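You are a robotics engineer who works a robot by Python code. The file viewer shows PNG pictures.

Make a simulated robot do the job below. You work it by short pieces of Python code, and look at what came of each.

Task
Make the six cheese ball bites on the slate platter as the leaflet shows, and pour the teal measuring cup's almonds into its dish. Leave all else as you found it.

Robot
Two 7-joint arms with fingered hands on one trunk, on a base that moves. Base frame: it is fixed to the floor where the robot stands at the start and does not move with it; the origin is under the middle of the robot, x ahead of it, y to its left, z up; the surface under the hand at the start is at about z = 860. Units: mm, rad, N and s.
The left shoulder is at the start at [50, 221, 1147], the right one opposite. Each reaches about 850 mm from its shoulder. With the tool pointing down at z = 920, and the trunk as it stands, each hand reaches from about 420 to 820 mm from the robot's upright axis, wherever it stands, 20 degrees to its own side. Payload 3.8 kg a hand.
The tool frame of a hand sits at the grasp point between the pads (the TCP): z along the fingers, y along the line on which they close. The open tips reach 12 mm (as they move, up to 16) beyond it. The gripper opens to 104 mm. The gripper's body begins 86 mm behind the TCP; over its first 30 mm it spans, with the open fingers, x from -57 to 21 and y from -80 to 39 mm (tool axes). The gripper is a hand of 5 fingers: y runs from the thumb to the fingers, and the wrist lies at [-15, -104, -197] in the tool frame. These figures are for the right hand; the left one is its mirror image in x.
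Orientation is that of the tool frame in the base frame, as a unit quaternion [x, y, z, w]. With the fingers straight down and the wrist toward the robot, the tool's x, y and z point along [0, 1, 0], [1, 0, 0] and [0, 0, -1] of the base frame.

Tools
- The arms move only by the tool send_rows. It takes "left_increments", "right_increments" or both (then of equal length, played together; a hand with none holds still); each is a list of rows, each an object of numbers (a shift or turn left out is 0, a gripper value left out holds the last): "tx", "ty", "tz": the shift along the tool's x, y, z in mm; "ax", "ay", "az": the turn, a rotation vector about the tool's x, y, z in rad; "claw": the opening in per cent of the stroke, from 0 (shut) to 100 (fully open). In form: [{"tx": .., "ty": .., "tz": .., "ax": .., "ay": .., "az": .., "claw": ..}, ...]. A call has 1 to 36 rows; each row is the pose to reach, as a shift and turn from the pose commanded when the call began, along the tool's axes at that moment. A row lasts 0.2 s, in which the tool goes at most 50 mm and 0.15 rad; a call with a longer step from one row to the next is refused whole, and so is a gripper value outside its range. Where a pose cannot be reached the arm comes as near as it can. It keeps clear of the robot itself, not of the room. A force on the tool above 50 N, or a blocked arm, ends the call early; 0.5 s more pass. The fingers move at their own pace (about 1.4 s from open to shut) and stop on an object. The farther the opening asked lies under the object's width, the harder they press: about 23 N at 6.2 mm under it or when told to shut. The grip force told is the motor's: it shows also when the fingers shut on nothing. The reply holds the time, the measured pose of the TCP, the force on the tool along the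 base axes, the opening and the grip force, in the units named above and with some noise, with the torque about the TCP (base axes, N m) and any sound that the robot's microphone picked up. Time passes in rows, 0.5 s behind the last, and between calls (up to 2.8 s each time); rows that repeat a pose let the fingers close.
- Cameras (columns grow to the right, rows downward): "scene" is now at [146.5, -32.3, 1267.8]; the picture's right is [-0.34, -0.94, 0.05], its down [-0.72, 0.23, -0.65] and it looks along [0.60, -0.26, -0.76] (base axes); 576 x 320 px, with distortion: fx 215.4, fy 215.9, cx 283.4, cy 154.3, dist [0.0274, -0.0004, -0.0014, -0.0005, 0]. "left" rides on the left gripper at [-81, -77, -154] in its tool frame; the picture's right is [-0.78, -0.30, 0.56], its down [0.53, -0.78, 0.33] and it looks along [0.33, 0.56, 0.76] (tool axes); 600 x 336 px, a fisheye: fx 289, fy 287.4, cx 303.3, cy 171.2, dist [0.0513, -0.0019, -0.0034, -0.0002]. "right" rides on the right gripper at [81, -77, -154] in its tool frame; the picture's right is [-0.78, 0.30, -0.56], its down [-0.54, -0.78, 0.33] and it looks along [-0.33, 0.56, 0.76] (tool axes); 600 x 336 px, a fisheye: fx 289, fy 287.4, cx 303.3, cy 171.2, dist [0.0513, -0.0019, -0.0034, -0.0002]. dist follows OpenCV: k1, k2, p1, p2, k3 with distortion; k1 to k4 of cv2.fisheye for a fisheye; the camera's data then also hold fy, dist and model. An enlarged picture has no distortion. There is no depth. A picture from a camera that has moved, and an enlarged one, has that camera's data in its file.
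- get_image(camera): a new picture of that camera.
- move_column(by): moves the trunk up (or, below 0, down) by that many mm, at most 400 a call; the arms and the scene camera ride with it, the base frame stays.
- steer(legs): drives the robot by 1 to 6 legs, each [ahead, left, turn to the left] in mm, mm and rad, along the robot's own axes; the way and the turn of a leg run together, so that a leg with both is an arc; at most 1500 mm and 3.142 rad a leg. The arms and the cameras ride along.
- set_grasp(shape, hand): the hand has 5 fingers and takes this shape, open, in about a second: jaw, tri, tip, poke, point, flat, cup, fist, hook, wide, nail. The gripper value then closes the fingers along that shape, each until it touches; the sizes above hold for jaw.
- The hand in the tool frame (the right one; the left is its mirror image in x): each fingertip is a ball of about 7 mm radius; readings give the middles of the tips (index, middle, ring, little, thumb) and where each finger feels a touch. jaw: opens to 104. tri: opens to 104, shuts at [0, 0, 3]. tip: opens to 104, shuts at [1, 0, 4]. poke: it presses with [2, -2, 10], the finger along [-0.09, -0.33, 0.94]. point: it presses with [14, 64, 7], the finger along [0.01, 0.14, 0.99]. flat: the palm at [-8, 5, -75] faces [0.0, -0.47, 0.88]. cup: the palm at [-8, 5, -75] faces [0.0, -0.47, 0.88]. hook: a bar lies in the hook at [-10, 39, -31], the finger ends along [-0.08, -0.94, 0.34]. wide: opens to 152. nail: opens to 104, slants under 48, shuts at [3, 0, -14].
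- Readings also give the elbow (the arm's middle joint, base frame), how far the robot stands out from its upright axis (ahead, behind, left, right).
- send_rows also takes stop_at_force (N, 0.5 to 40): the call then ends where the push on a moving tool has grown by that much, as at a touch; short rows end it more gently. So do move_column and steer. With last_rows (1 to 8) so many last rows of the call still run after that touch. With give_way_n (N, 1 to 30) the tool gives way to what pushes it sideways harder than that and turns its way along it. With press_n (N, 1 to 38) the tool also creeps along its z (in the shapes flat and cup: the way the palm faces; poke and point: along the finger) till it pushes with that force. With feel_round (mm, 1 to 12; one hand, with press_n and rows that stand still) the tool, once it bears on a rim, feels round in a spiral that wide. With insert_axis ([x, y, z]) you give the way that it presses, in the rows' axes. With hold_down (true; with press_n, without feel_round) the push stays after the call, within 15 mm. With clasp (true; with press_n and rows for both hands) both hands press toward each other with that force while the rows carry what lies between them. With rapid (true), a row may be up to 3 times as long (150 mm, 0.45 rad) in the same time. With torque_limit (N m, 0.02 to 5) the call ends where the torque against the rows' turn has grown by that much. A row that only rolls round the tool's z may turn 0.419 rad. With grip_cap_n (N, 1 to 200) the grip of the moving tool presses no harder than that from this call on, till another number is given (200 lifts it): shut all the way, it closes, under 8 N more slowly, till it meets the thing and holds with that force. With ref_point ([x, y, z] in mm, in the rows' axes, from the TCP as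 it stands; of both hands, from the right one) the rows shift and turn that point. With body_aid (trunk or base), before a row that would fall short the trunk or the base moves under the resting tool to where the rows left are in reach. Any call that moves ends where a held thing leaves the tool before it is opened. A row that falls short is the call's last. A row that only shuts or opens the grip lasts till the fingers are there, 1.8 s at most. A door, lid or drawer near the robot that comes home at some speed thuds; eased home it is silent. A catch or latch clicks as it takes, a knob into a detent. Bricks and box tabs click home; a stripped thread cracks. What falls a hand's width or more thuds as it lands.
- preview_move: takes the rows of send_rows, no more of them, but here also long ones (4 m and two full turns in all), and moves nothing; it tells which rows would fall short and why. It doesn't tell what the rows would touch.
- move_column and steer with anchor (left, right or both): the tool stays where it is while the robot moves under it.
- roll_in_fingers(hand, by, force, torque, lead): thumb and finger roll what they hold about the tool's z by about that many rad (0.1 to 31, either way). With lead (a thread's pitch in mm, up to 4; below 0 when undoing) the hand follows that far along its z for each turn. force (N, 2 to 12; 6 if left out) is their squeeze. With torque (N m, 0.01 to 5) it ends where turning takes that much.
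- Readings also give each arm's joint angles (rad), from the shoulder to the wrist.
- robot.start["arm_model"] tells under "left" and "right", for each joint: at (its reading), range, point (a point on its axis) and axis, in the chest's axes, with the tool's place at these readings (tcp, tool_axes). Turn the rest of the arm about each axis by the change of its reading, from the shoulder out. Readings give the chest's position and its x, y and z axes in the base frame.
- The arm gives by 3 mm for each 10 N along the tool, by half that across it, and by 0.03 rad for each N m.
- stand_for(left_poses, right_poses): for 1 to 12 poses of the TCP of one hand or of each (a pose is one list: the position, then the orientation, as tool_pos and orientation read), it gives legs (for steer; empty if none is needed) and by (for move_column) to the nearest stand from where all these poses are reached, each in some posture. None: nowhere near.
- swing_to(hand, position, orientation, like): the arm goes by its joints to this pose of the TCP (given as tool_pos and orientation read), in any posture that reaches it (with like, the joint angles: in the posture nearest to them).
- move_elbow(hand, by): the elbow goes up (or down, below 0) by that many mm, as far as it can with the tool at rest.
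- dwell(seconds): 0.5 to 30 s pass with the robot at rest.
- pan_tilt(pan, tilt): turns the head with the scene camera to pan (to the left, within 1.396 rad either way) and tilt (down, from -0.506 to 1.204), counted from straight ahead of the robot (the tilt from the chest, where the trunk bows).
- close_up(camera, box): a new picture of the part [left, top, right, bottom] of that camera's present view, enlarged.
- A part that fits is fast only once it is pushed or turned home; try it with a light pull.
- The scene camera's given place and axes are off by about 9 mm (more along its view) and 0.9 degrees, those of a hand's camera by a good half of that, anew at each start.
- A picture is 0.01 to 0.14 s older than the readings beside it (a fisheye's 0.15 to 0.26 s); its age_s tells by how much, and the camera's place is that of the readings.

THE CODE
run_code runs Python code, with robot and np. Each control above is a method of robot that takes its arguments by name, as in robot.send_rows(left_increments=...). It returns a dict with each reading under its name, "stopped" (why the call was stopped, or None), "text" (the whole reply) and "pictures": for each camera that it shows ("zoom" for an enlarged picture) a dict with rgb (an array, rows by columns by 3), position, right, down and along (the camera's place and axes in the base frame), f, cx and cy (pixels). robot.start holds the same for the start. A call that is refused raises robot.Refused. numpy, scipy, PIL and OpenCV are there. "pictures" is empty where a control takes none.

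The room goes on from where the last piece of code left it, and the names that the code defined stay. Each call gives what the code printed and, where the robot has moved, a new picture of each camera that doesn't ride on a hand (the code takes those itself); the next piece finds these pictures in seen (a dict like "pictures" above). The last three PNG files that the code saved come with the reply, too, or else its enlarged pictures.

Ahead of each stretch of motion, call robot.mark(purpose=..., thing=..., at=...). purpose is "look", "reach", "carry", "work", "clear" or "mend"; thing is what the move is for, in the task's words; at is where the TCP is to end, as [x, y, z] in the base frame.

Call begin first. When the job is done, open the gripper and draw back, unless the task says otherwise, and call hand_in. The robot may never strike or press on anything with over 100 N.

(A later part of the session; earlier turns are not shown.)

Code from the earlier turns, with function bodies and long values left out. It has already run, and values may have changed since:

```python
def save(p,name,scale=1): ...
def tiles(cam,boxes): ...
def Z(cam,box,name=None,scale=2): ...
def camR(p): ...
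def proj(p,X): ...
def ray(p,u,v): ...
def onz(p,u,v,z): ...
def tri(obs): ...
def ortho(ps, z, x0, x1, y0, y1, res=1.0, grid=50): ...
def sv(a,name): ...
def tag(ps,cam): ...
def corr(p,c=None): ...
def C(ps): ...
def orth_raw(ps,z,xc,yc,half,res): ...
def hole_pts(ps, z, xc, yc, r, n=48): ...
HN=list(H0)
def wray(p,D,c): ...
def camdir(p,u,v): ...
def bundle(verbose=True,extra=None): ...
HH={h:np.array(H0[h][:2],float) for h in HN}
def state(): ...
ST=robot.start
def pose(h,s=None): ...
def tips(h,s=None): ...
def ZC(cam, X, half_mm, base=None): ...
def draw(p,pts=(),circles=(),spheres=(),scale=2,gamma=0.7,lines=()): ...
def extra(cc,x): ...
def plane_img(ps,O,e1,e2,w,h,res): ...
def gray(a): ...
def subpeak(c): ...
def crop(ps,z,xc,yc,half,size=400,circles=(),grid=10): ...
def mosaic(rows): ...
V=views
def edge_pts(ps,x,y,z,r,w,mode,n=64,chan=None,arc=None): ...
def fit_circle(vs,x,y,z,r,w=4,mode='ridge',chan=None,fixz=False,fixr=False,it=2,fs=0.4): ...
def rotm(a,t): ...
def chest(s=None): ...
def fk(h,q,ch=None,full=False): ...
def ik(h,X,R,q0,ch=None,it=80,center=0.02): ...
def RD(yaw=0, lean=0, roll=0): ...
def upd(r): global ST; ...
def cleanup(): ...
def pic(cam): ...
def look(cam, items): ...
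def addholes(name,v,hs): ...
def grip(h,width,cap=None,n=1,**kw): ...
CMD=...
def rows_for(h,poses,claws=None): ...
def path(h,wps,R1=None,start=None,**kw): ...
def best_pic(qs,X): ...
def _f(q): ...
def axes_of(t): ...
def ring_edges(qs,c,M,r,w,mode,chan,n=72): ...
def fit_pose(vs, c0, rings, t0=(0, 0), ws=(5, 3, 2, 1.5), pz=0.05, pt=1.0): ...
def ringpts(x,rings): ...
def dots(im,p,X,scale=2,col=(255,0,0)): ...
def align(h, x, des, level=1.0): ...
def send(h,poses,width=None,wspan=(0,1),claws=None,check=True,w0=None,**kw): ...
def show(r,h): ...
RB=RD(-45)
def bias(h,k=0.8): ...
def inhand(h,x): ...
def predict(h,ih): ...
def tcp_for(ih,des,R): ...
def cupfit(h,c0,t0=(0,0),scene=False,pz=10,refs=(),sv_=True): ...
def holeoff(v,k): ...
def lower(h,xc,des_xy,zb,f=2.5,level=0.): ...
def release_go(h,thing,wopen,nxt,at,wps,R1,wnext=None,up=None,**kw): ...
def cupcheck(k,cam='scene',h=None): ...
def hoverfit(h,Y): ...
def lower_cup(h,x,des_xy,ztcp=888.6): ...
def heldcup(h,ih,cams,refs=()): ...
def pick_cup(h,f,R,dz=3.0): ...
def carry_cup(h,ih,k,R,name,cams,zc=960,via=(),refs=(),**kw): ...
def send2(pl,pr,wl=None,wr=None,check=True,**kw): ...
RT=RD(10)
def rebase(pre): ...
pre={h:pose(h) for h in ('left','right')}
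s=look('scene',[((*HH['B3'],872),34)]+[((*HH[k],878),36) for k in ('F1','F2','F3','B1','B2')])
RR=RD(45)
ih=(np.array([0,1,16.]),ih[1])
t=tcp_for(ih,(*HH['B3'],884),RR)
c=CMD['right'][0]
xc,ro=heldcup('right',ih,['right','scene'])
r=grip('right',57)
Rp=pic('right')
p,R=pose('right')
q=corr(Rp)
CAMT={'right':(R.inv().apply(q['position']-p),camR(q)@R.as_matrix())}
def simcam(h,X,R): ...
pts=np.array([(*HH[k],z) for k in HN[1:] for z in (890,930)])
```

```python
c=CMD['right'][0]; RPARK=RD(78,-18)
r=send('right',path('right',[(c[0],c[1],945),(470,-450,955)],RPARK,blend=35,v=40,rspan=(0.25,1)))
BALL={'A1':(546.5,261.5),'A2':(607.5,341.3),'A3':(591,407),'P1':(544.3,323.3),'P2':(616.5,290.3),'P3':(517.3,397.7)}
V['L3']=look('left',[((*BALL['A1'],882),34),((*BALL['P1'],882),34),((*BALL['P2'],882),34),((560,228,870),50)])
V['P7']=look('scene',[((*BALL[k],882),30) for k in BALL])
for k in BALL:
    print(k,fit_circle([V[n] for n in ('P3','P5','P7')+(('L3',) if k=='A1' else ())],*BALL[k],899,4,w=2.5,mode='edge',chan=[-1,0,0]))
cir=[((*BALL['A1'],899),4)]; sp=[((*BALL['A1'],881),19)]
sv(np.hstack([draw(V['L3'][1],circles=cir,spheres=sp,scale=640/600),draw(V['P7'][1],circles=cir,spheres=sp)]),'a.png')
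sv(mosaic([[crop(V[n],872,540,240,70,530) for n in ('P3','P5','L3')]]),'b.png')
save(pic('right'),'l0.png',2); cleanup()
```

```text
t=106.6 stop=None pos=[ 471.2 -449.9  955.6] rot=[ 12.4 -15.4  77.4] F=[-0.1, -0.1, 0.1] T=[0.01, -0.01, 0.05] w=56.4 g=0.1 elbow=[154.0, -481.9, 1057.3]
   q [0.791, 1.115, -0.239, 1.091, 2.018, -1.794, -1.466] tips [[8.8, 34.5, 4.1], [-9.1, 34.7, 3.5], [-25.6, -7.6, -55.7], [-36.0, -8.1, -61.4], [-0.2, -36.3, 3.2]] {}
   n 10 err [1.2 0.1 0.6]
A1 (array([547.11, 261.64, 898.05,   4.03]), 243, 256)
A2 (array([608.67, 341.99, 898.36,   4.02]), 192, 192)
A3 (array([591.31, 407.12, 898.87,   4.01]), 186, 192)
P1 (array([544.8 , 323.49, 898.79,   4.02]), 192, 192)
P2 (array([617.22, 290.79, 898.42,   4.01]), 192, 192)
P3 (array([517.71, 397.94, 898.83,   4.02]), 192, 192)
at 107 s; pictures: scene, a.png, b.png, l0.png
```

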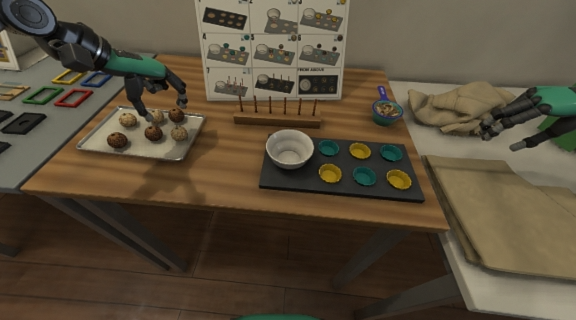

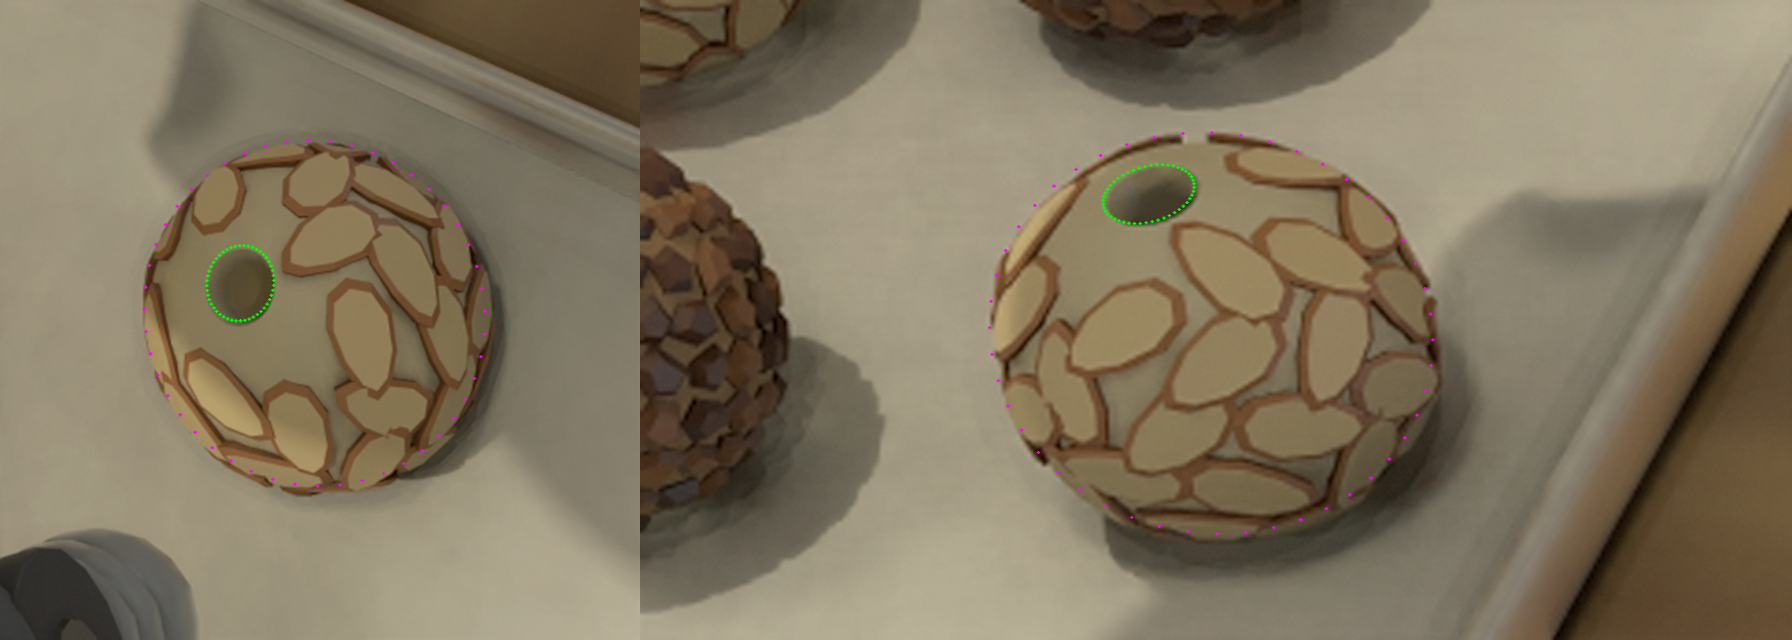

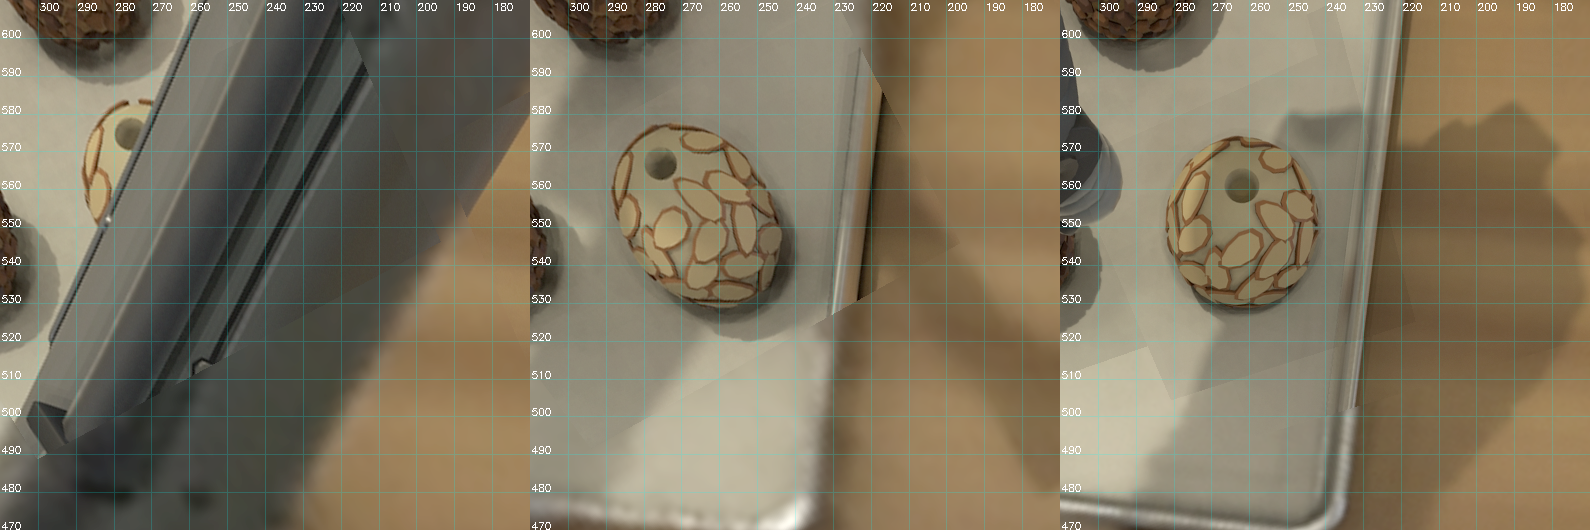

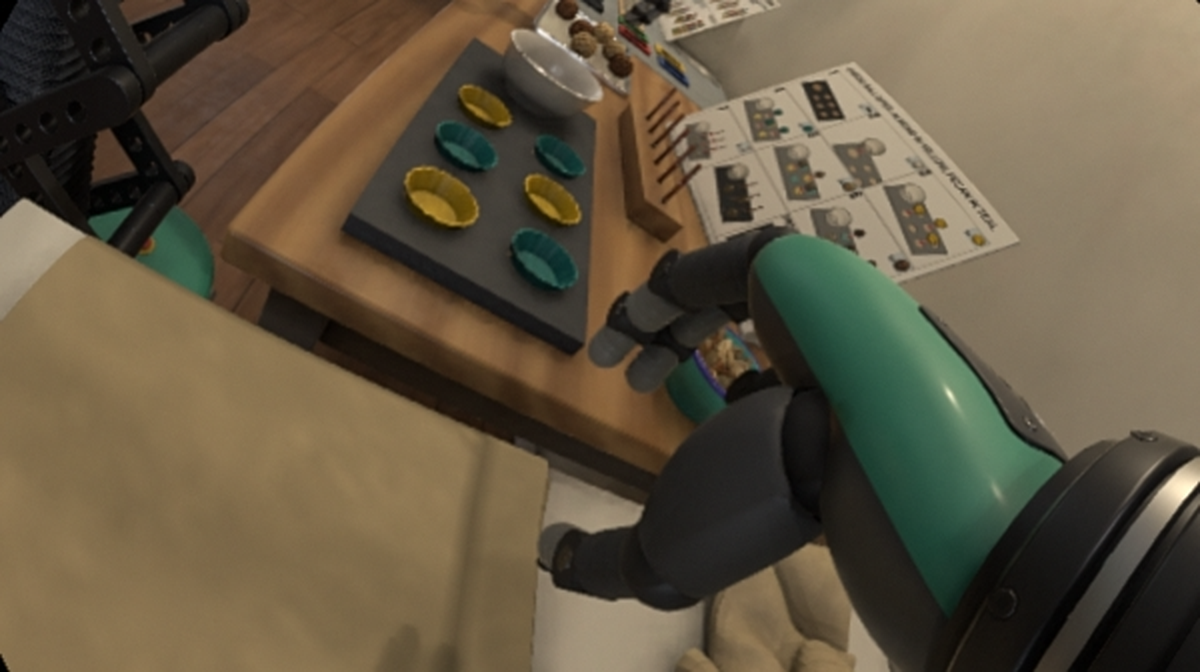

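```python
BALL={'A1':(547.1,261.6),'A2':(608.6,342.0),'A3':(591.4,407.2),'P1':(544.9,323.5),'P2':(617.1,290.7),'P3':(517.8,398)}
def holefit(cams,X,w=3.5,fixz=False,half=30,show=True):
    vs=[v for v in (look(c,[(np.array(X)-[0,0,12],half)]) for c in cams) if len(v)>1]
    f,n,m=fit_circle(vs,*X,4.02,w=w,mode='edge',chan=[-1,0,0],fixz=fixz,fixr=True,it=3,fs=0.3)
    print('hole',f[:3],n,m)
    if show:
        ims=[draw(u[1],circles=[(f[:3],4)],spheres=[(f[:3]-[0,0,17.8],19.2)],scale=640/u[1]['rgb'].shape[0])[:639] for u in vs]; sv(np.hstack(ims),'a.png')
    cleanup(); return f[:3]
def pick_ball(h,name,R):
    X=holefit([h],(*BALL[name],898.6),fixz=True,show=False)
    g=np.array([X[0],X[1],888.7])-R.apply([0,0.8,0])
    r=send(h,path(h,[g+(CMD[h][0]-pose(h)[0])*[0.6,0.6,0.3]],R,v=22),width=54,wspan=(0,0.5)); assert not r['stopped']
    r=grip(h,26,cap=5); assert 28<r[h+'_width']<40
    X=holefit([h],X,fixz=True); p,R_=pose(h); ihh=R_.inv().apply(X-p); print('hole in hand',ihh.round(1)); return ihh
robot.mark(purpose='reach',thing='almond ball',at=[547,262,889])
ihh=pick_ball('left','A1',RB)
```

```text
hole [546.48 261.95 898.6 ] 64 64
t=108.2 stop=None pos=[545.2 261.7 888.7] rot=[ -0.1   0.1 -44.8] F=[0.2, 0.7, 0.3] T=[0.01, 0.01, 0.02] w=53.5 g=0.1 elbow=[182.8, 479.9, 1127.8]
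   q [1.548, 1.182, -1.545, 1.693, 1.714, -0.84, -0.363] tips [[-8.7, 33.9, 3.8], [9.0, 33.7, 4.6], [25.5, -7.4, -54.4], [36.3, -8.1, -61.7], [-0.3, -34.9, 3.0]] {}
   n 6 err [-3.  -1.7  0.1]
t=109.3 stop=None pos=[545.1 261.8 889.1] rot=[ -0.1   0.1 -44.8] F=[0.5, 0.4, 0.6] T=[-0.01, 0.0, -0.01] w=30.8 g=3.9 elbow=[182.8, 479.9, 1127.8]
   q [1.548, 1.182, -1.545, 1.693, 1.712, -0.84, -0.363] tips [[-9.4, 21.0, 3.8], [9.0, 22.5, 4.4], [25.2, -6.4, -55.5], [36.3, -7.7, -62.7], [0.4, -24.3, 3.1]] {'left_mean force': [-0.02, 0.25, 0.03], 'left_touch': [[-4.8, 16.7, 6.4], [7.8, 16.1, 5.8], None, None, [0.9, -17.0, 5.1]]}
hole [545.08 261.26 898.6 ] 40 64
hole in hand [-0.4  0.4 -9.5]
at 109 s; pictures: scene, a.png
```

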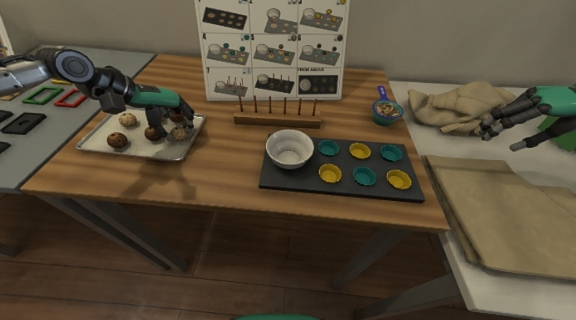

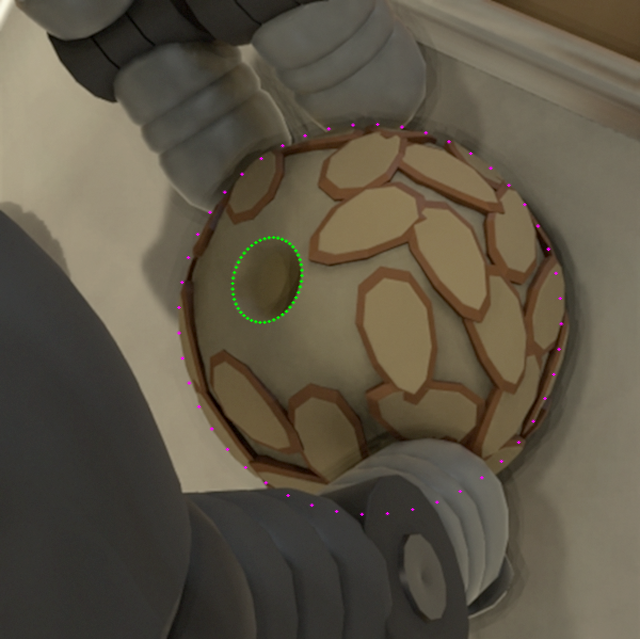

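```python
CUPS={k:HH[k]+np.array(o) for k,o in dict(F1=(0.9,0.4),F2=(1.5,-1.3),F3=(0.6,-0.8),B1=(1.7,0.4),B2=(0.1,-1.7),B3=(1.7,-2.3)).items()}
def settle(h,k=0.5): CMD[h]=(CMD[h][0]+k*(pose(h)[0]-CMD[h][0]),CMD[h][1])
def carry_ball(h,ihh,k,R,name,zc=965,via=(),**kw):
    settle(h)
    t=np.array([*CUPS[k],912.]); c=CMD[h][0]
    robot.mark(purpose='carry',thing=name,at=[float(t[0]),float(t[1]),896])
    kw={**dict(blend=45,v=45),**kw}
    r=send(h,path(h,[(c[0],c[1],zc),*via,(t[0],t[1],zc),t],R,**kw)); assert not r['stopped']
    p,R_=pose(h); X=holefit([h,'right'],p+R_.apply(ihh)); print('hole in hand',R_.inv().apply(X-p).round(1),'off',(X[:2]-CUPS[k]).round(1),'tcp off',(p[:2]-CUPS[k]).round(1))
    return X
X=carry_ball('left',ihh,'F1',RB,'almond ball')
for k in ('F2','B2','F3','B3'): cupcheck(k,'right')
```

```text
t=112.5 stop=None pos=[ 429.8 -109.   913.5] rot=[ -0.2   0.1 -45.2] F=[-0.4, 1.3, -0.2] T=[0.0, -0.01, 0.07] w=28.6 g=4.9 elbow=[330.8, 303.1, 1137.8]
   q [1.693, 0.38, -1.655, 1.932, 1.025, -1.045, 0.916] tips [[-9.6, 20.8, 3.5], [9.0, 22.5, 4.4], [25.0, -5.0, -63.8], [36.6, -6.8, -69.6], [-0.7, -21.6, 2.4]] {'left_touch': [[-5.0, 16.3, 6.2], [8.4, 15.5, 4.4], None, None, [1.7, -16.4, 4.9]]}
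   n 13 err [-2.1 -1.3  1.5]
hole [ 429.58 -109.54  923.49] 75 121
hole in hand [ -0.6   0.2 -10. ] off [-2.3 -1.8] tcp off [-2.1 -1.3]
check F2 [ 1.8 -0.3  0.2] [ 5.7 -1.4] [(41, 52), (38, 57)]
check B2 [ 0.7 -0.1  0.3] [ 3.4 -3. ] [(39, 62), (37, 58)]
check F3 [1.9 2.  0.2] [0.1 0. ] [(54, 72), (36, 51)]
check B3 [1.9 0.6 0.1] [ 0.5 -5.2] [(30, 56), (25, 49)]
at 112 s; pictures: scene, a.png
```

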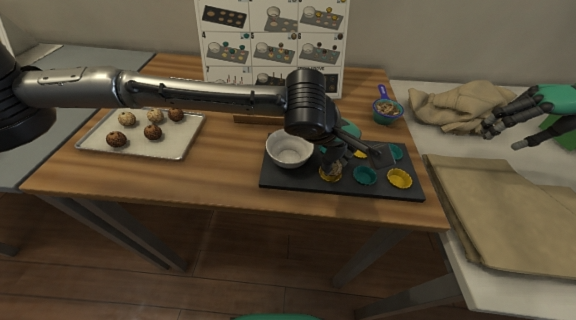

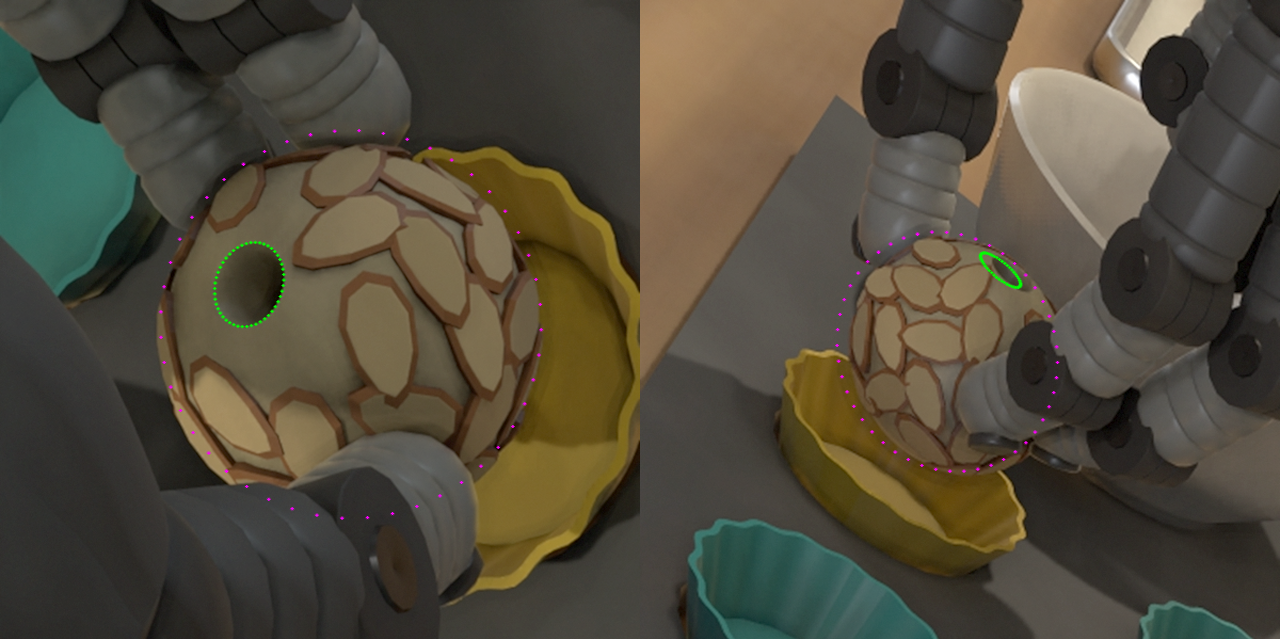

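```python
def lower_ball(h,X,k,zt=895.6):
    p,R=pose(h); ctr=0.5*(X[:2]+p[:2]); d=np.array([*(CUPS[k]-ctr),zt-p[2]]); c=CMD[h][0]
    r=send(h,path(h,[c+d*[1,1,0.4],c+d],None,v=5,ease=1,blend=3),stop_at_force=2.5)
    p,R=pose(h); print('tcp off',(p[:2]-CUPS[k]).round(1)); return r
r=lower_ball('left',X,'F1')
p,R=pose('left'); X=holefit(['left','right'],p+R.apply(ihh)); print(X[:2]-CUPS['F1'])
```

```text
t=113.8 stop=None pos=[ 432.3 -107.1  895.1] rot=[ -0.3   0.  -45.2] F=[0.0, -0.3, 1.6] T=[0.03, 0.04, 0.02] w=28.6 g=5.3 elbow=[327.1, 305.8, 1126.4]
   q [1.662, 0.384, -1.674, 1.92, 0.986, -1.023, 0.918] tips [[-9.6, 20.8, 3.5], [8.8, 21.3, 4.5], [25.0, -5.0, -63.8], [36.6, -6.8, -69.6], [-0.7, -21.6, 2.4]] {'left_touch': [[-5.3, 16.2, 6.0], [7.7, 15.9, 4.9], None, None, [0.8, -15.7, 5.4]]}
   n 5 err [-1.8 -0.9  1. ]
tcp off [0.4 0.6]
hole [ 431.11 -109.18  906.91] 78 119
[-0.8069 -1.4547]
at 114 s; pictures: scene, a.png
```

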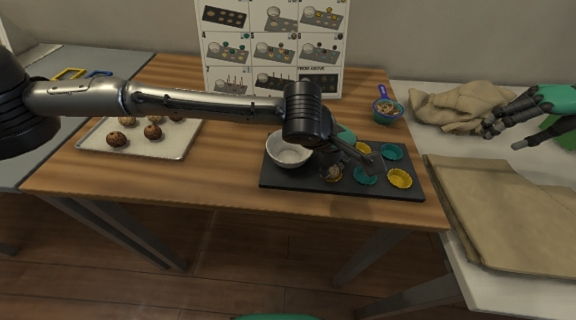

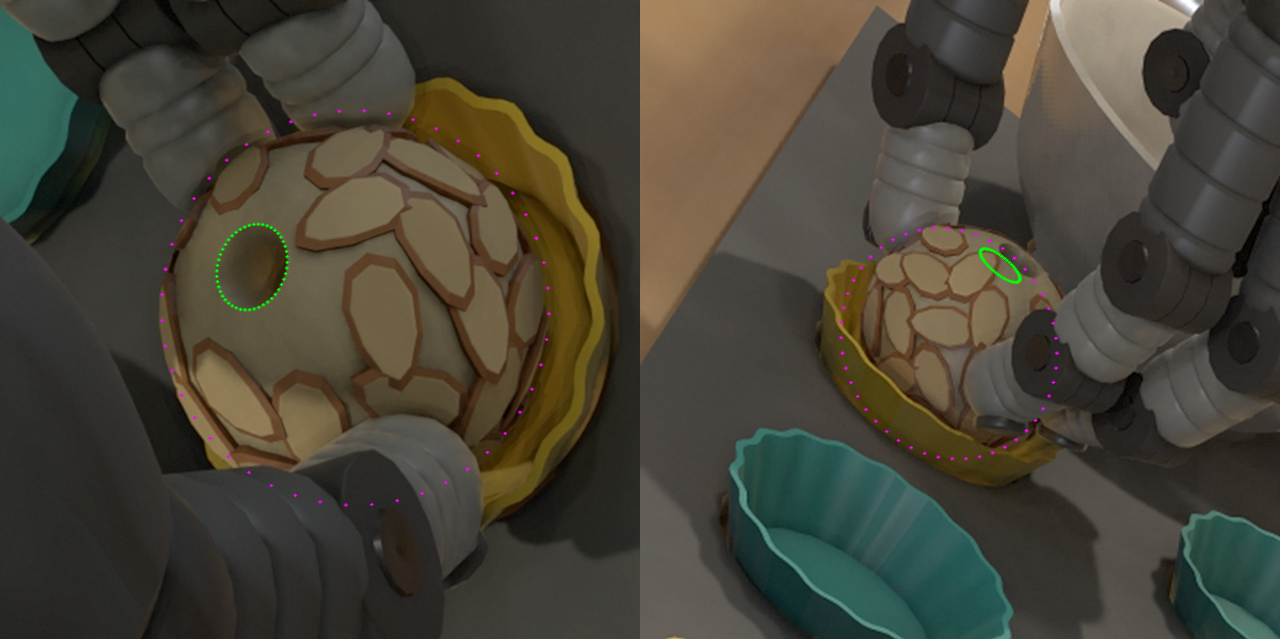

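```python
def release_ball(h,name,nxt,nname,R,zc=965,w=50):
    robot.mark(purpose='clear',thing=name,at=[float(x) for x in CMD[h][0]+[0,0,40]])
    r=grip(h,w)
    settle(h); c=CMD[h][0]; b=BALL[nxt]
    robot.mark(purpose='reach',thing=nname,at=[b[0],b[1],889])
    r=send(h,path(h,[(c[0],c[1],zc),(b[0],b[1],zc),(b[0],b[1],918)],R,blend=45,v=48,rspan=(0.25,0.85)),width=54,w0=w,wspan=(0.4,0.5))
    assert not r['stopped']
def ballcheck(k):
    X=holefit(['scene','right'],(*CUPS[k],906),show=False); v=look('scene',[((*CUPS[k],890),32)]); w=look('right',[((*CUPS[k],890),32)])
    f=fit_circle([v],*CUPS[k],906,4.02,w=3.5,mode='edge',chan=[-1,0,0],fixz=True,fixr=True,it=3); print(k,'scene z906',f,(f[0][:2]-CUPS[k]).round(1))
    sv(np.hstack([draw(u[1],circles=[(f[0][:3],4),((*CUPS[k],883.4),24.1)],spheres=[(f[0][:3]-[0,0,17.8],19.2)],scale=640/u[1]['rgb'].shape[0])[:639] for u in (v,w)]),'c.png'); cleanup()
RA2=RD(-15)
release_ball('left','almond ball','A2','almond ball',RA2)
ballcheck('F1')
ihh=pick_ball('left','A2',RA2)
```

```text
t=115.5 stop=None pos=[ 432.1 -107.2  894.7] rot=[ -0.3   0.  -45.2] F=[-0.1, -0.3, -0.6] T=[0.03, -0.03, 0.04] w=49.9 g=0.1 elbow=[331.3, 303.3, 1127.4]
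   q [1.662, 0.382, -1.676, 1.92, 0.984, -1.023, 0.918] tips [[-8.6, 32.4, 4.1], [9.0, 32.0, 4.1], [24.9, -7.1, -55.4], [35.6, -8.1, -61.6], [-0.5, -32.3, 2.5]] {'left_mean force': [-0.16, -0.21, 0.39]}
t=118.9 stop=None pos=[606.1 342.2 919. ] rot=[ -0.2   0.3 -15. ] F=[0.8, -0.6, -0.1] T=[0.03, -0.02, 0.01] w=53.4 g=0.1 elbow=[192.6, 475.1, 1142.5]
   q [1.677, 1.145, -1.621, 1.524, 1.475, -0.853, 0.15] tips [[-8.9, 34.5, 4.1], [9.1, 35.2, 4.0], [24.9, -7.1, -55.4], [35.6, -8.1, -61.6], [-0.1, -35.0, 2.9]] {}
   n 14 err [-2.5  0.2  1. ]
hole [ 432.43 -105.94  905.83] 128 128
F1 scene z906 (array([ 432.12, -105.9 ,  906.  ,    4.02]), 64, 64) [0.2 1.8]
hole [606.66 342.67 898.6 ] 61 64
t=119.8 stop=None pos=[606.5 343.4 888.1] rot=[ -0.2   0.3 -15. ] F=[-0.2, 0.3, 0.8] T=[0.02, -0.03, -0.01] w=53.4 g=0.2 elbow=[194.8, 475.1, 1135.5]
   q [1.621, 1.138, -1.63, 1.504, 1.457, -0.791, 0.147] tips [[-8.9, 34.5, 4.1], [9.1, 35.2, 4.0], [24.9, -7.1, -55.4], [35.6, -8.1, -61.6], [-0.1, -35.0, 2.9]] {}
   n 3 err [-0.9  0.6 -0.3]
t=121.0 stop=None pos=[606.6 343.2 888.2] rot=[ -0.2   0.3 -15. ] F=[0.0, -0.7, 0.2] T=[-0.03, -0.03, 0.02] w=32.4 g=5.1 elbow=[194.8, 475.1, 1135.5]
   q [1.621, 1.138, -1.63, 1.504, 1.456, -0.791, 0.148] tips [[-7.9, 23.6, 3.8], [8.7, 22.2, 2.6], [23.8, -6.9, -60.1], [36.6, -6.7, -66.5], [0.1, -23.2, 3.3]] {'left_mean force': [-0.05, -0.04, 0.13], 'left_touch': [[-7.5, 18.1, 7.6], [6.1, 17.6, 4.4], None, None, [-1.9, -17.3, 4.2]]}
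hole [607.83 341.72 898.6 ] 56 64
hole in hand [ -1.1   1.5 -10.4]
at 121 s; pictures: scene, c.png, a.png
```

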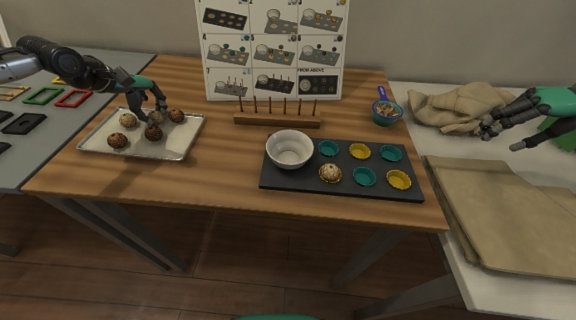

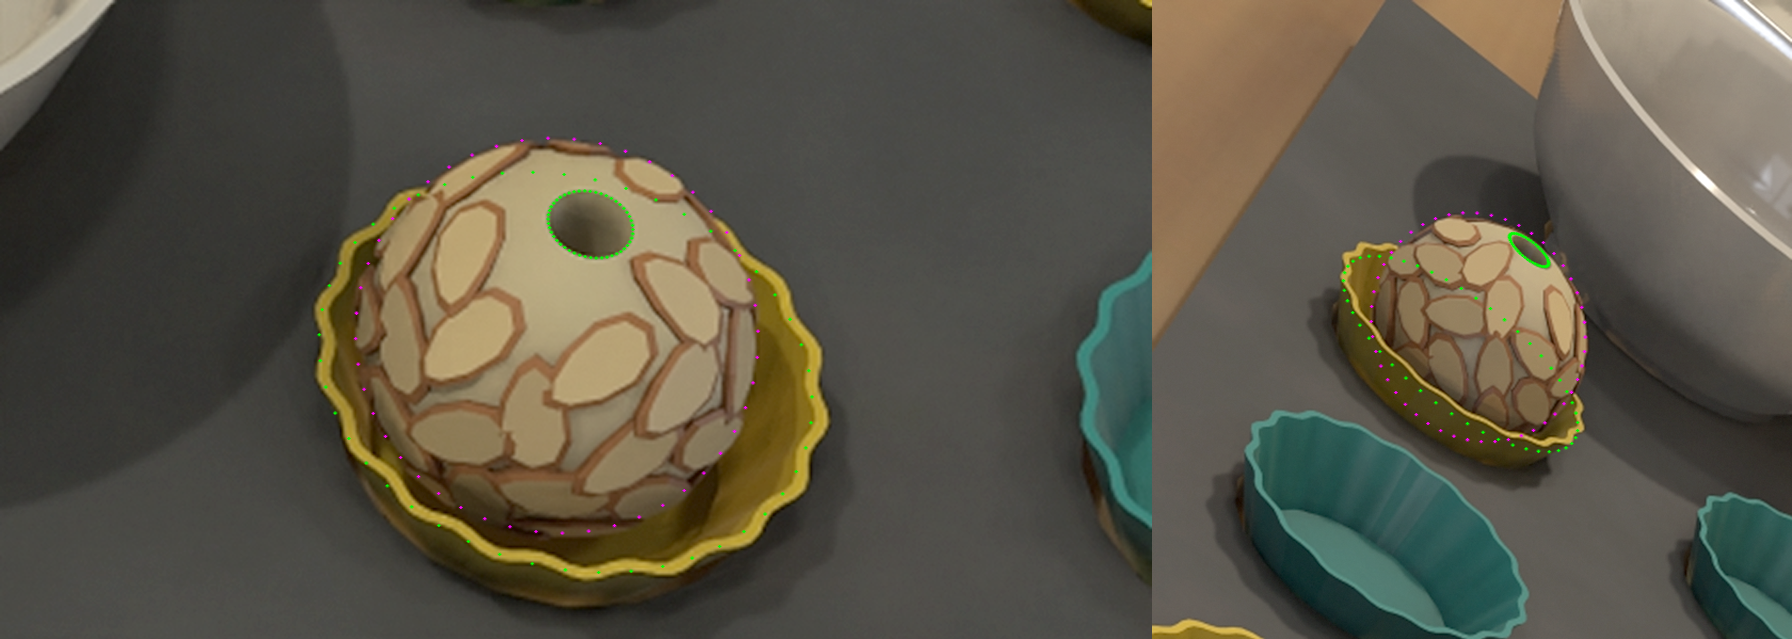

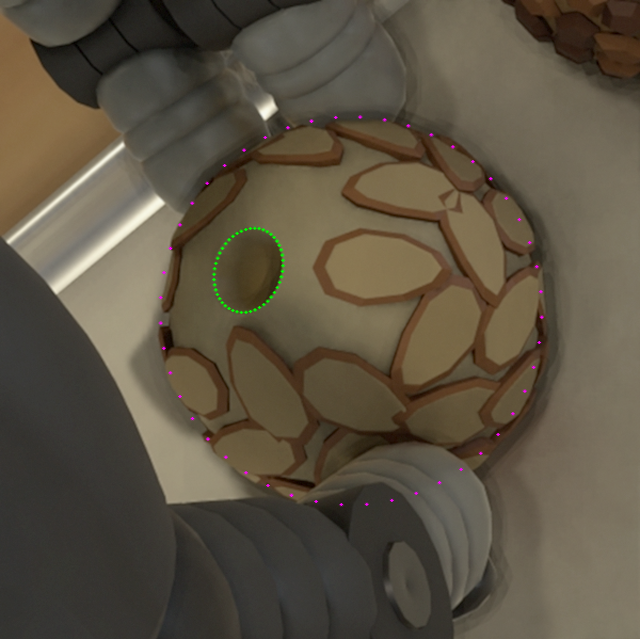

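```python
LB=np.array([0.6,-1.1])
def lower_ball(h,X,k,zt=896.0):
    p,R=pose(h); ctr=0.5*(X[:2]+p[:2]); d=np.array([*(CUPS[k]+LB-ctr),zt-p[2]]); c=CMD[h][0]
    assert np.linalg.norm(d[:2])<6
    r=send(h,path(h,[c+d*[1,1,0.4],c+d],None,v=5,ease=1,blend=3),stop_at_force=2.5)
    p,R=pose(h); print('tcp off',(p[:2]-CUPS[k]).round(1)); return r
X=carry_ball('left',ihh,'B2',RB,'almond ball',rspan=(0.15,0.7))
r=lower_ball('left',X,'B2')
p,R=pose('left'); X=holefit(['left','right'],p+R.apply(ihh)); print(X[:2]-CUPS['B2'])
```

```text
t=124.9 stop=None pos=[ 498.2 -190.1  912.4] rot=[ -0.2  -0.1 -45. ] F=[-0.5, -0.1, -0.7] T=[0.0, -0.02, 0.0] w=29.7 g=5.0 elbow=[339.7, 208.2, 1140.0]
   q [1.695, 0.061, -1.663, 1.433, 1.147, -0.955, 0.742] tips [[-8.7, 21.7, 3.8], [9.5, 22.4, 3.5], [25.6, -5.5, -64.2], [37.1, -6.4, -68.9], [0.1, -22.1, 3.8]] {'left_touch': [[-7.0, 17.4, 6.3], [5.9, 18.1, 6.2], None, None, [-0.3, -16.6, 5.1]]}
   n 17 err [-2.4 -0.7  0.4]
hole [ 497.88 -190.77  923.83] 71 123
hole in hand [ -0.7   0.3 -11.4] off [-2.8 -1.3] tcp off [-2.4 -0.7]
t=126.4 stop=None pos=[ 503.8 -189.7  897.5] rot=[ -0.2  -0.2 -45. ] F=[0.6, -0.1, -0.2] T=[-0.01, -0.05, 0.03] w=29.7 g=4.9 elbow=[341.2, 209.5, 1130.8]
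   q [1.669, 0.054, -1.677, 1.408, 1.127, -0.93, 0.735] tips [[-8.7, 21.7, 3.8], [9.5, 22.4, 3.5], [25.6, -5.5, -64.2], [37.1, -6.4, -68.9], [0.1, -22.1, 3.8]] {'left_touch': [[-6.9, 16.7, 6.5], [5.4, 17.0, 5.3], None, None, [-1.4, -16.8, 5.4]]}
   n 5 err [-0.  -0.2  1.9]
tcp off [ 3.2 -0.3]
hole [ 503.86 -192.94  908.91] 79 117
[ 3.2224 -3.5109]
at 126 s; pictures: scene, a.png
```

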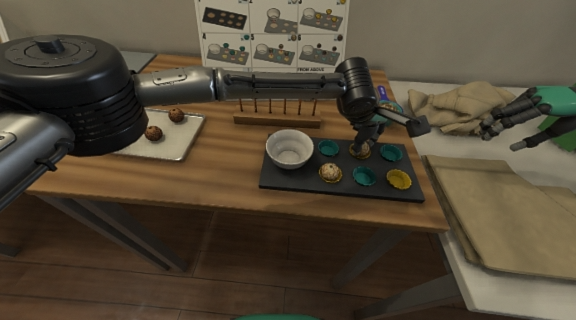

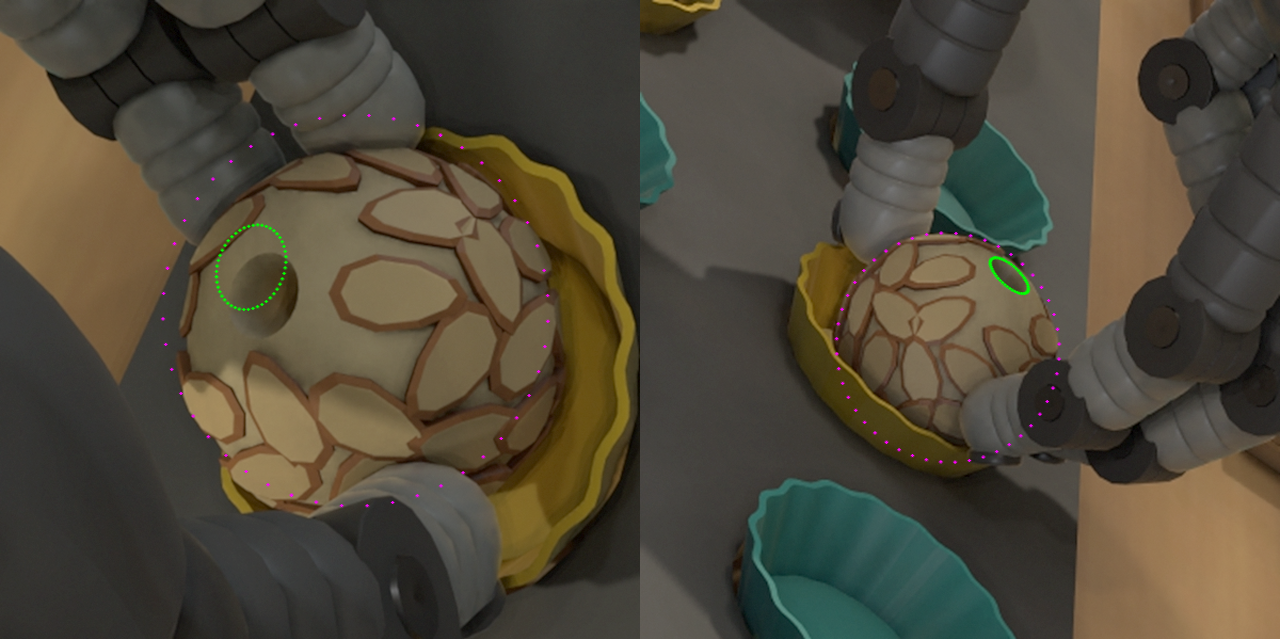

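```python
c=CMD['left'][0]
r=send('left',path('left',[c+[-2.2,-0.4,-1.8]],None,v=2,ease=1),stop_at_force=2.5)
p,R=pose('left'); print(p[:2]-CUPS['B2'])
X=holefit(['left'],p+R.apply(ihh),fixz=True); print(X[:2]-CUPS['B2']); X=holefit(['right'],p+R.apply(ihh),fixz=True); print(X[:2]-CUPS['B2'])
```

```text
t=127.7 stop=stopped in row 3 (left hand): the force on the tool changed by as much as was asked; the commanded pose now lies on the row's line, as far along as the tool got pos=[ 501.1 -189.6  895.4] rot=[ -0.2  -0.2 -45. ] F=[0.6, 0.5, -0.9] T=[0.0, 0.0, 0.0] w=29.6 g=4.6 elbow=[341.2, 209.5, 1130.8]
   q [1.667, 0.052, -1.677, 1.412, 1.124, -0.934, 0.738] tips [[-8.7, 21.7, 3.8], [9.5, 22.4, 3.5], [25.6, -5.5, -64.2], [37.1, -6.4, -68.9], [0.1, -22.1, 3.8]] {'left_touch': [[-7.8, 17.2, 5.9], [6.0, 16.9, 5.8], None, None, [-1.1, -17.2, 5.2]]}
   n 3 err [-0.5  0.3  1.6]
[ 0.4624 -0.1709]
hole [ 502.92 -191.99  905.81] 58 64
[ 2.2824 -2.5609]
hole [ 504.65 -187.97  905.81] 61 64
[4.0124 1.4591]
at 128 s; pictures: scene, a.png
```

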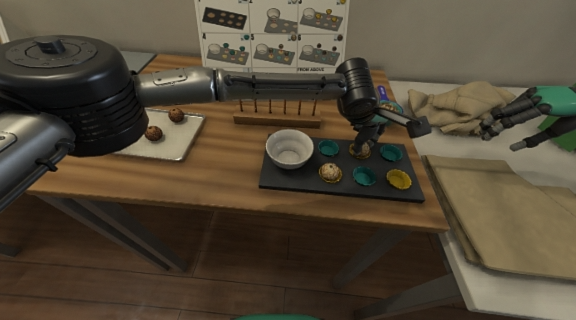

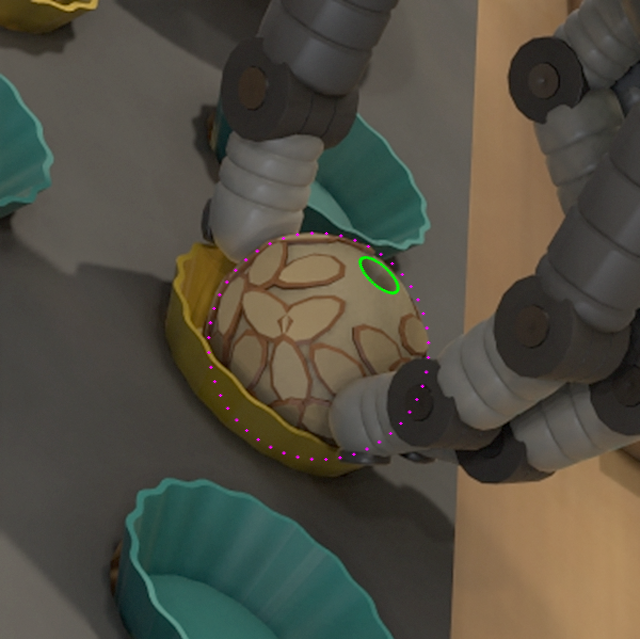

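```python
def settle(h,k=0.0): pass
RA3=RD(-30)
release_ball('left','almond ball','A3','almond ball',RA3)
ballcheck('B2')
ihh=pick_ball('left','A3',RA3)
```

```text
t=129.4 stop=None pos=[ 501.2 -189.5  895.7] rot=[ -0.2  -0.2 -44.8] F=[-0.1, 0.8, 1.0] T=[-0.02, 0.0, 0.01] w=49.3 g=0.0 elbow=[341.2, 209.5, 1130.8]
   q [1.667, 0.052, -1.677, 1.412, 1.124, -0.932, 0.738] tips [[-9.6, 32.1, 3.7], [8.7, 32.1, 3.4], [25.0, -7.4, -56.2], [37.1, -7.7, -62.4], [0.0, -33.0, 2.6]] {'left_mean force': [-0.07, 0.29, 0.02]}
t=133.3 stop=None pos=[592.6 408.6 918.6] rot=[ -0.2  -0.1 -30.2] F=[-0.4, -0.6, 0.1] T=[0.02, -0.01, -0.02] w=53.0 g=0.1 elbow=[179.5, 481.3, 1134.3]
   q [1.588, 1.199, -1.501, 1.319, 1.845, -0.934, -0.517] tips [[-8.9, 33.9, 3.8], [8.1, 33.7, 4.4], [25.0, -7.4, -56.2], [36.8, -7.9, -62.2], [0.0, -35.2, 2.5]] {}
   n 17 err [1.2 1.4 0.6]
hole [ 501.27 -190.82  905.62] 77 110
B2 scene z906 (array([ 501.03, -190.65,  906.  ,    4.02]), 64, 64) [ 0.4 -1.2]
hole [592.19 407.42 898.6 ] 58 64
t=134.3 stop=None pos=[591.6 408.1 889.1] rot=[ -0.2  -0.1 -30.2] F=[0.6, 0.3, -0.1] T=[0.0, 0.0, 0.0] w=53.0 g=0.0 elbow=[182.5, 482.3, 1125.1]
   q [1.525, 1.19, -1.503, 1.309, 1.855, -0.874, -0.545] tips [[-8.9, 33.9, 3.8], [8.1, 33.7, 4.4], [25.0, -7.4, -56.2], [36.8, -7.9, -62.2], [0.0, -35.2, 2.5]] {}
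   n 3 err [0.8 1.1 0.6]
t=135.5 stop=None pos=[591.6 408.1 889.6] rot=[ -0.1  -0.1 -30.1] F=[0.6, -0.3, 0.9] T=[0.02, 0.0, 0.01] w=30.0 g=5.3 elbow=[182.5, 482.3, 1125.1]
   q [1.527, 1.19, -1.503, 1.309, 1.854, -0.874, -0.545] tips [[-8.7, 21.0, 4.0], [7.8, 23.6, 3.8], [24.7, -7.0, -61.3], [36.3, -8.1, -66.3], [0.3, -21.4, 2.8]] {'left_mean force': [0.19, -0.37, 0.2], 'left_touch': [[-7.0, 16.9, 6.3], [5.4, 18.1, 6.0], None, None, [0.3, -17.2, 4.2]]}
hole [593.63 407.48 898.6 ] 52 64
hole in hand [ 0.5  2.1 -9. ]
at 135 s; pictures: scene, c.png, a.png
```

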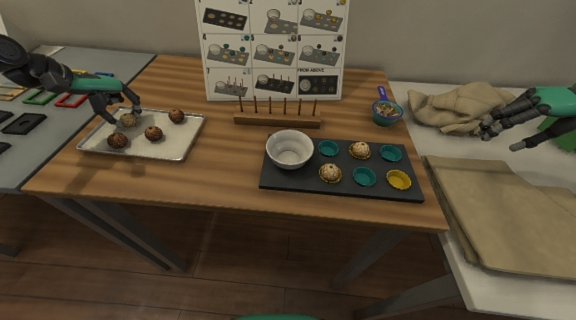

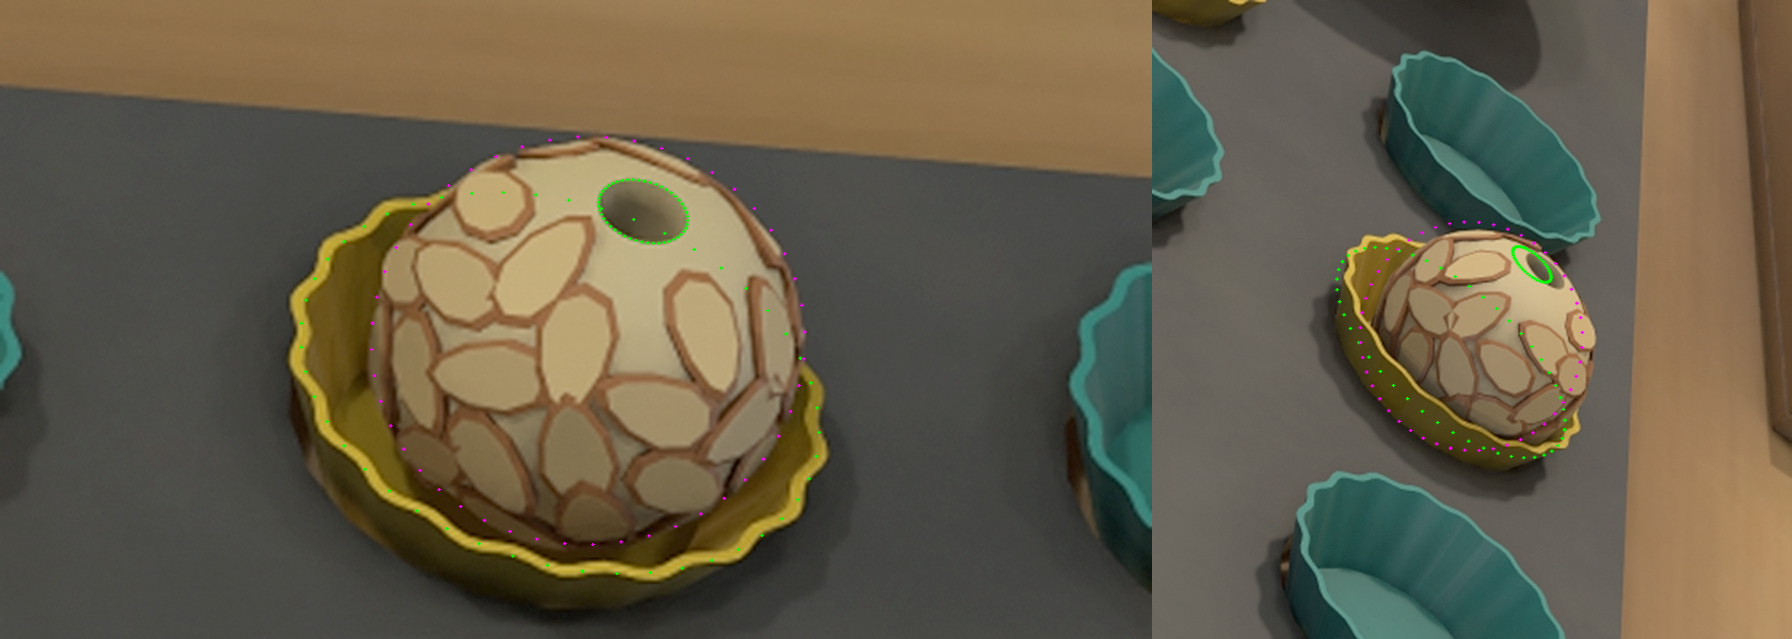

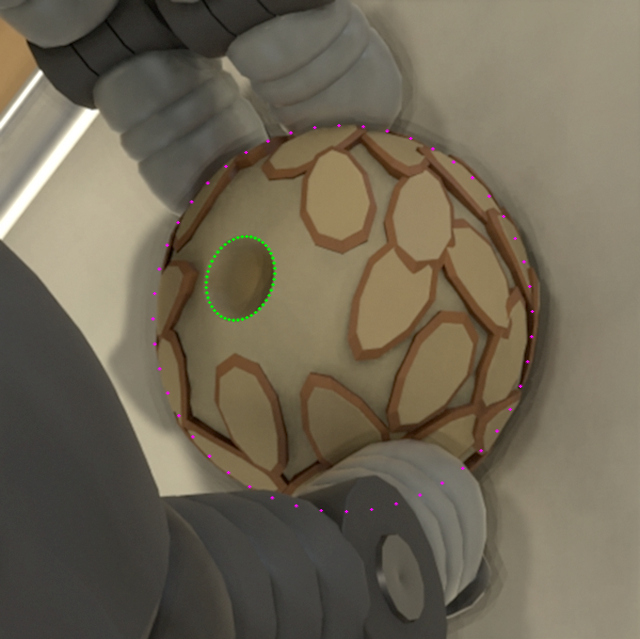

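```python
LB=np.array([0.3,-0.5])
def lower_ball(h,X,k,zt=895.4):
    p,R=pose(h); c=CMD[h][0]; pe=c+0.55*(p-c); ctr=pe[:2]+0.5*(X[:2]-p[:2]); d=np.array([*(CUPS[k]+LB-ctr),zt-pe[2]])
    assert np.linalg.norm(d[:2])<6
    r=send(h,path(h,[c+d*[1,1,0.4],c+d],None,v=5,ease=1,blend=3),stop_at_force=2.5)
    p,R=pose(h); print('tcp off',(p[:2]-CUPS[k]).round(1)); return r
X=carry_ball('left',ihh,'F3',RB,'almond ball',rspan=(0.15,0.7))
r=lower_ball('left',X,'F3')
p,R=pose('left'); X=holefit(['left'],p+R.apply(ihh),fixz=True); print(X[:2]-CUPS['F3'])
```

```text
t=137.0 stop=stopped in row 6 (left hand): the held thing left the tool; the commanded pose is now the measured one pos=[573.8 342.4 968.1] rot=[  0.   -0.2 -29.9] F=[0.0, 1.2, -0.2] T=[-0.02, 0.03, -0.04] w=25.1 g=0.0 elbow=[171.0, 489.0, 1147.5]
   q [1.695, 1.239, -1.496, 1.583, 1.695, -0.993, -0.22] tips [[-9.3, 20.1, 3.9], [8.0, 19.7, 3.8], [25.2, -5.3, -57.8], [37.2, -7.0, -64.0], [0.3, -20.9, 2.5]] {}
   n 20 err [154.3 598.5  56.1]
Traceback (most recent call last):
  File "code67", line 8, in <module>
    X=carry_ball('left',ihh,'F3',RB,'almond ball',rspan=(0.15,0.7))
  File "code61", line 9, in carry_ball
    r=send(h,path(h,[(c[0],c[1],zc),*via,(t[0],t[1],zc),t],R,**kw)); assert not r['stopped']
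                                                                            ^^^^^^^^^^^^^^^^
AssertionError
at 137 s; pictures: scene
```

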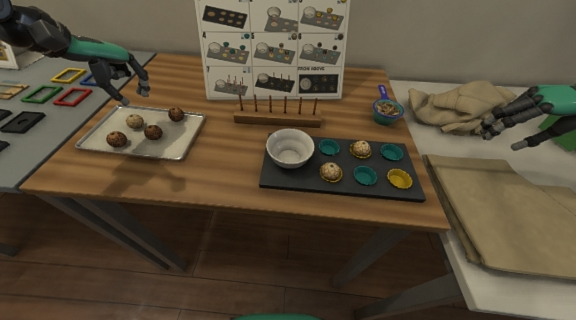

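```python
s0=pic('scene'); Xg=onz(corr(s0),134,121,881); print(Xg)
s=look('scene',[(Xg,30),(Xg,90)]); v=look('left',[(Xg,32),(Xg,90)])
sv(np.vstack([draw(s[1],scale=2),draw(s[2],scale=2)]),'a.png')
sv(np.hstack([draw(u,scale=1.2)[:720] if u['rgb'].shape[0]==600 else draw(u,scale=720/u['rgb'].shape[0]) for u in v[1:]]) if len(v)>1 else v[0]['rgb'],'b.png')
for k in ('P1','P2','P3'): print(k,BALL[k],holefit(['scene'],(*BALL[k],898.6),fixz=True,show=False))
cleanup()
```

```text
[584.4115 387.8653 881.    ]
hole [544.84 323.98 898.6 ] 64 64
P1 (544.9, 323.5) [544.84 323.98 898.6 ]
hole [616.74 290.96 898.6 ] 64 64
P2 (617.1, 290.7) [616.74 290.96 898.6 ]
hole [517.75 398.53 898.6 ] 64 64
P3 (517.8, 398) [517.75 398.53 898.6 ]
at 137 s; pictures: a.png, b.png
```

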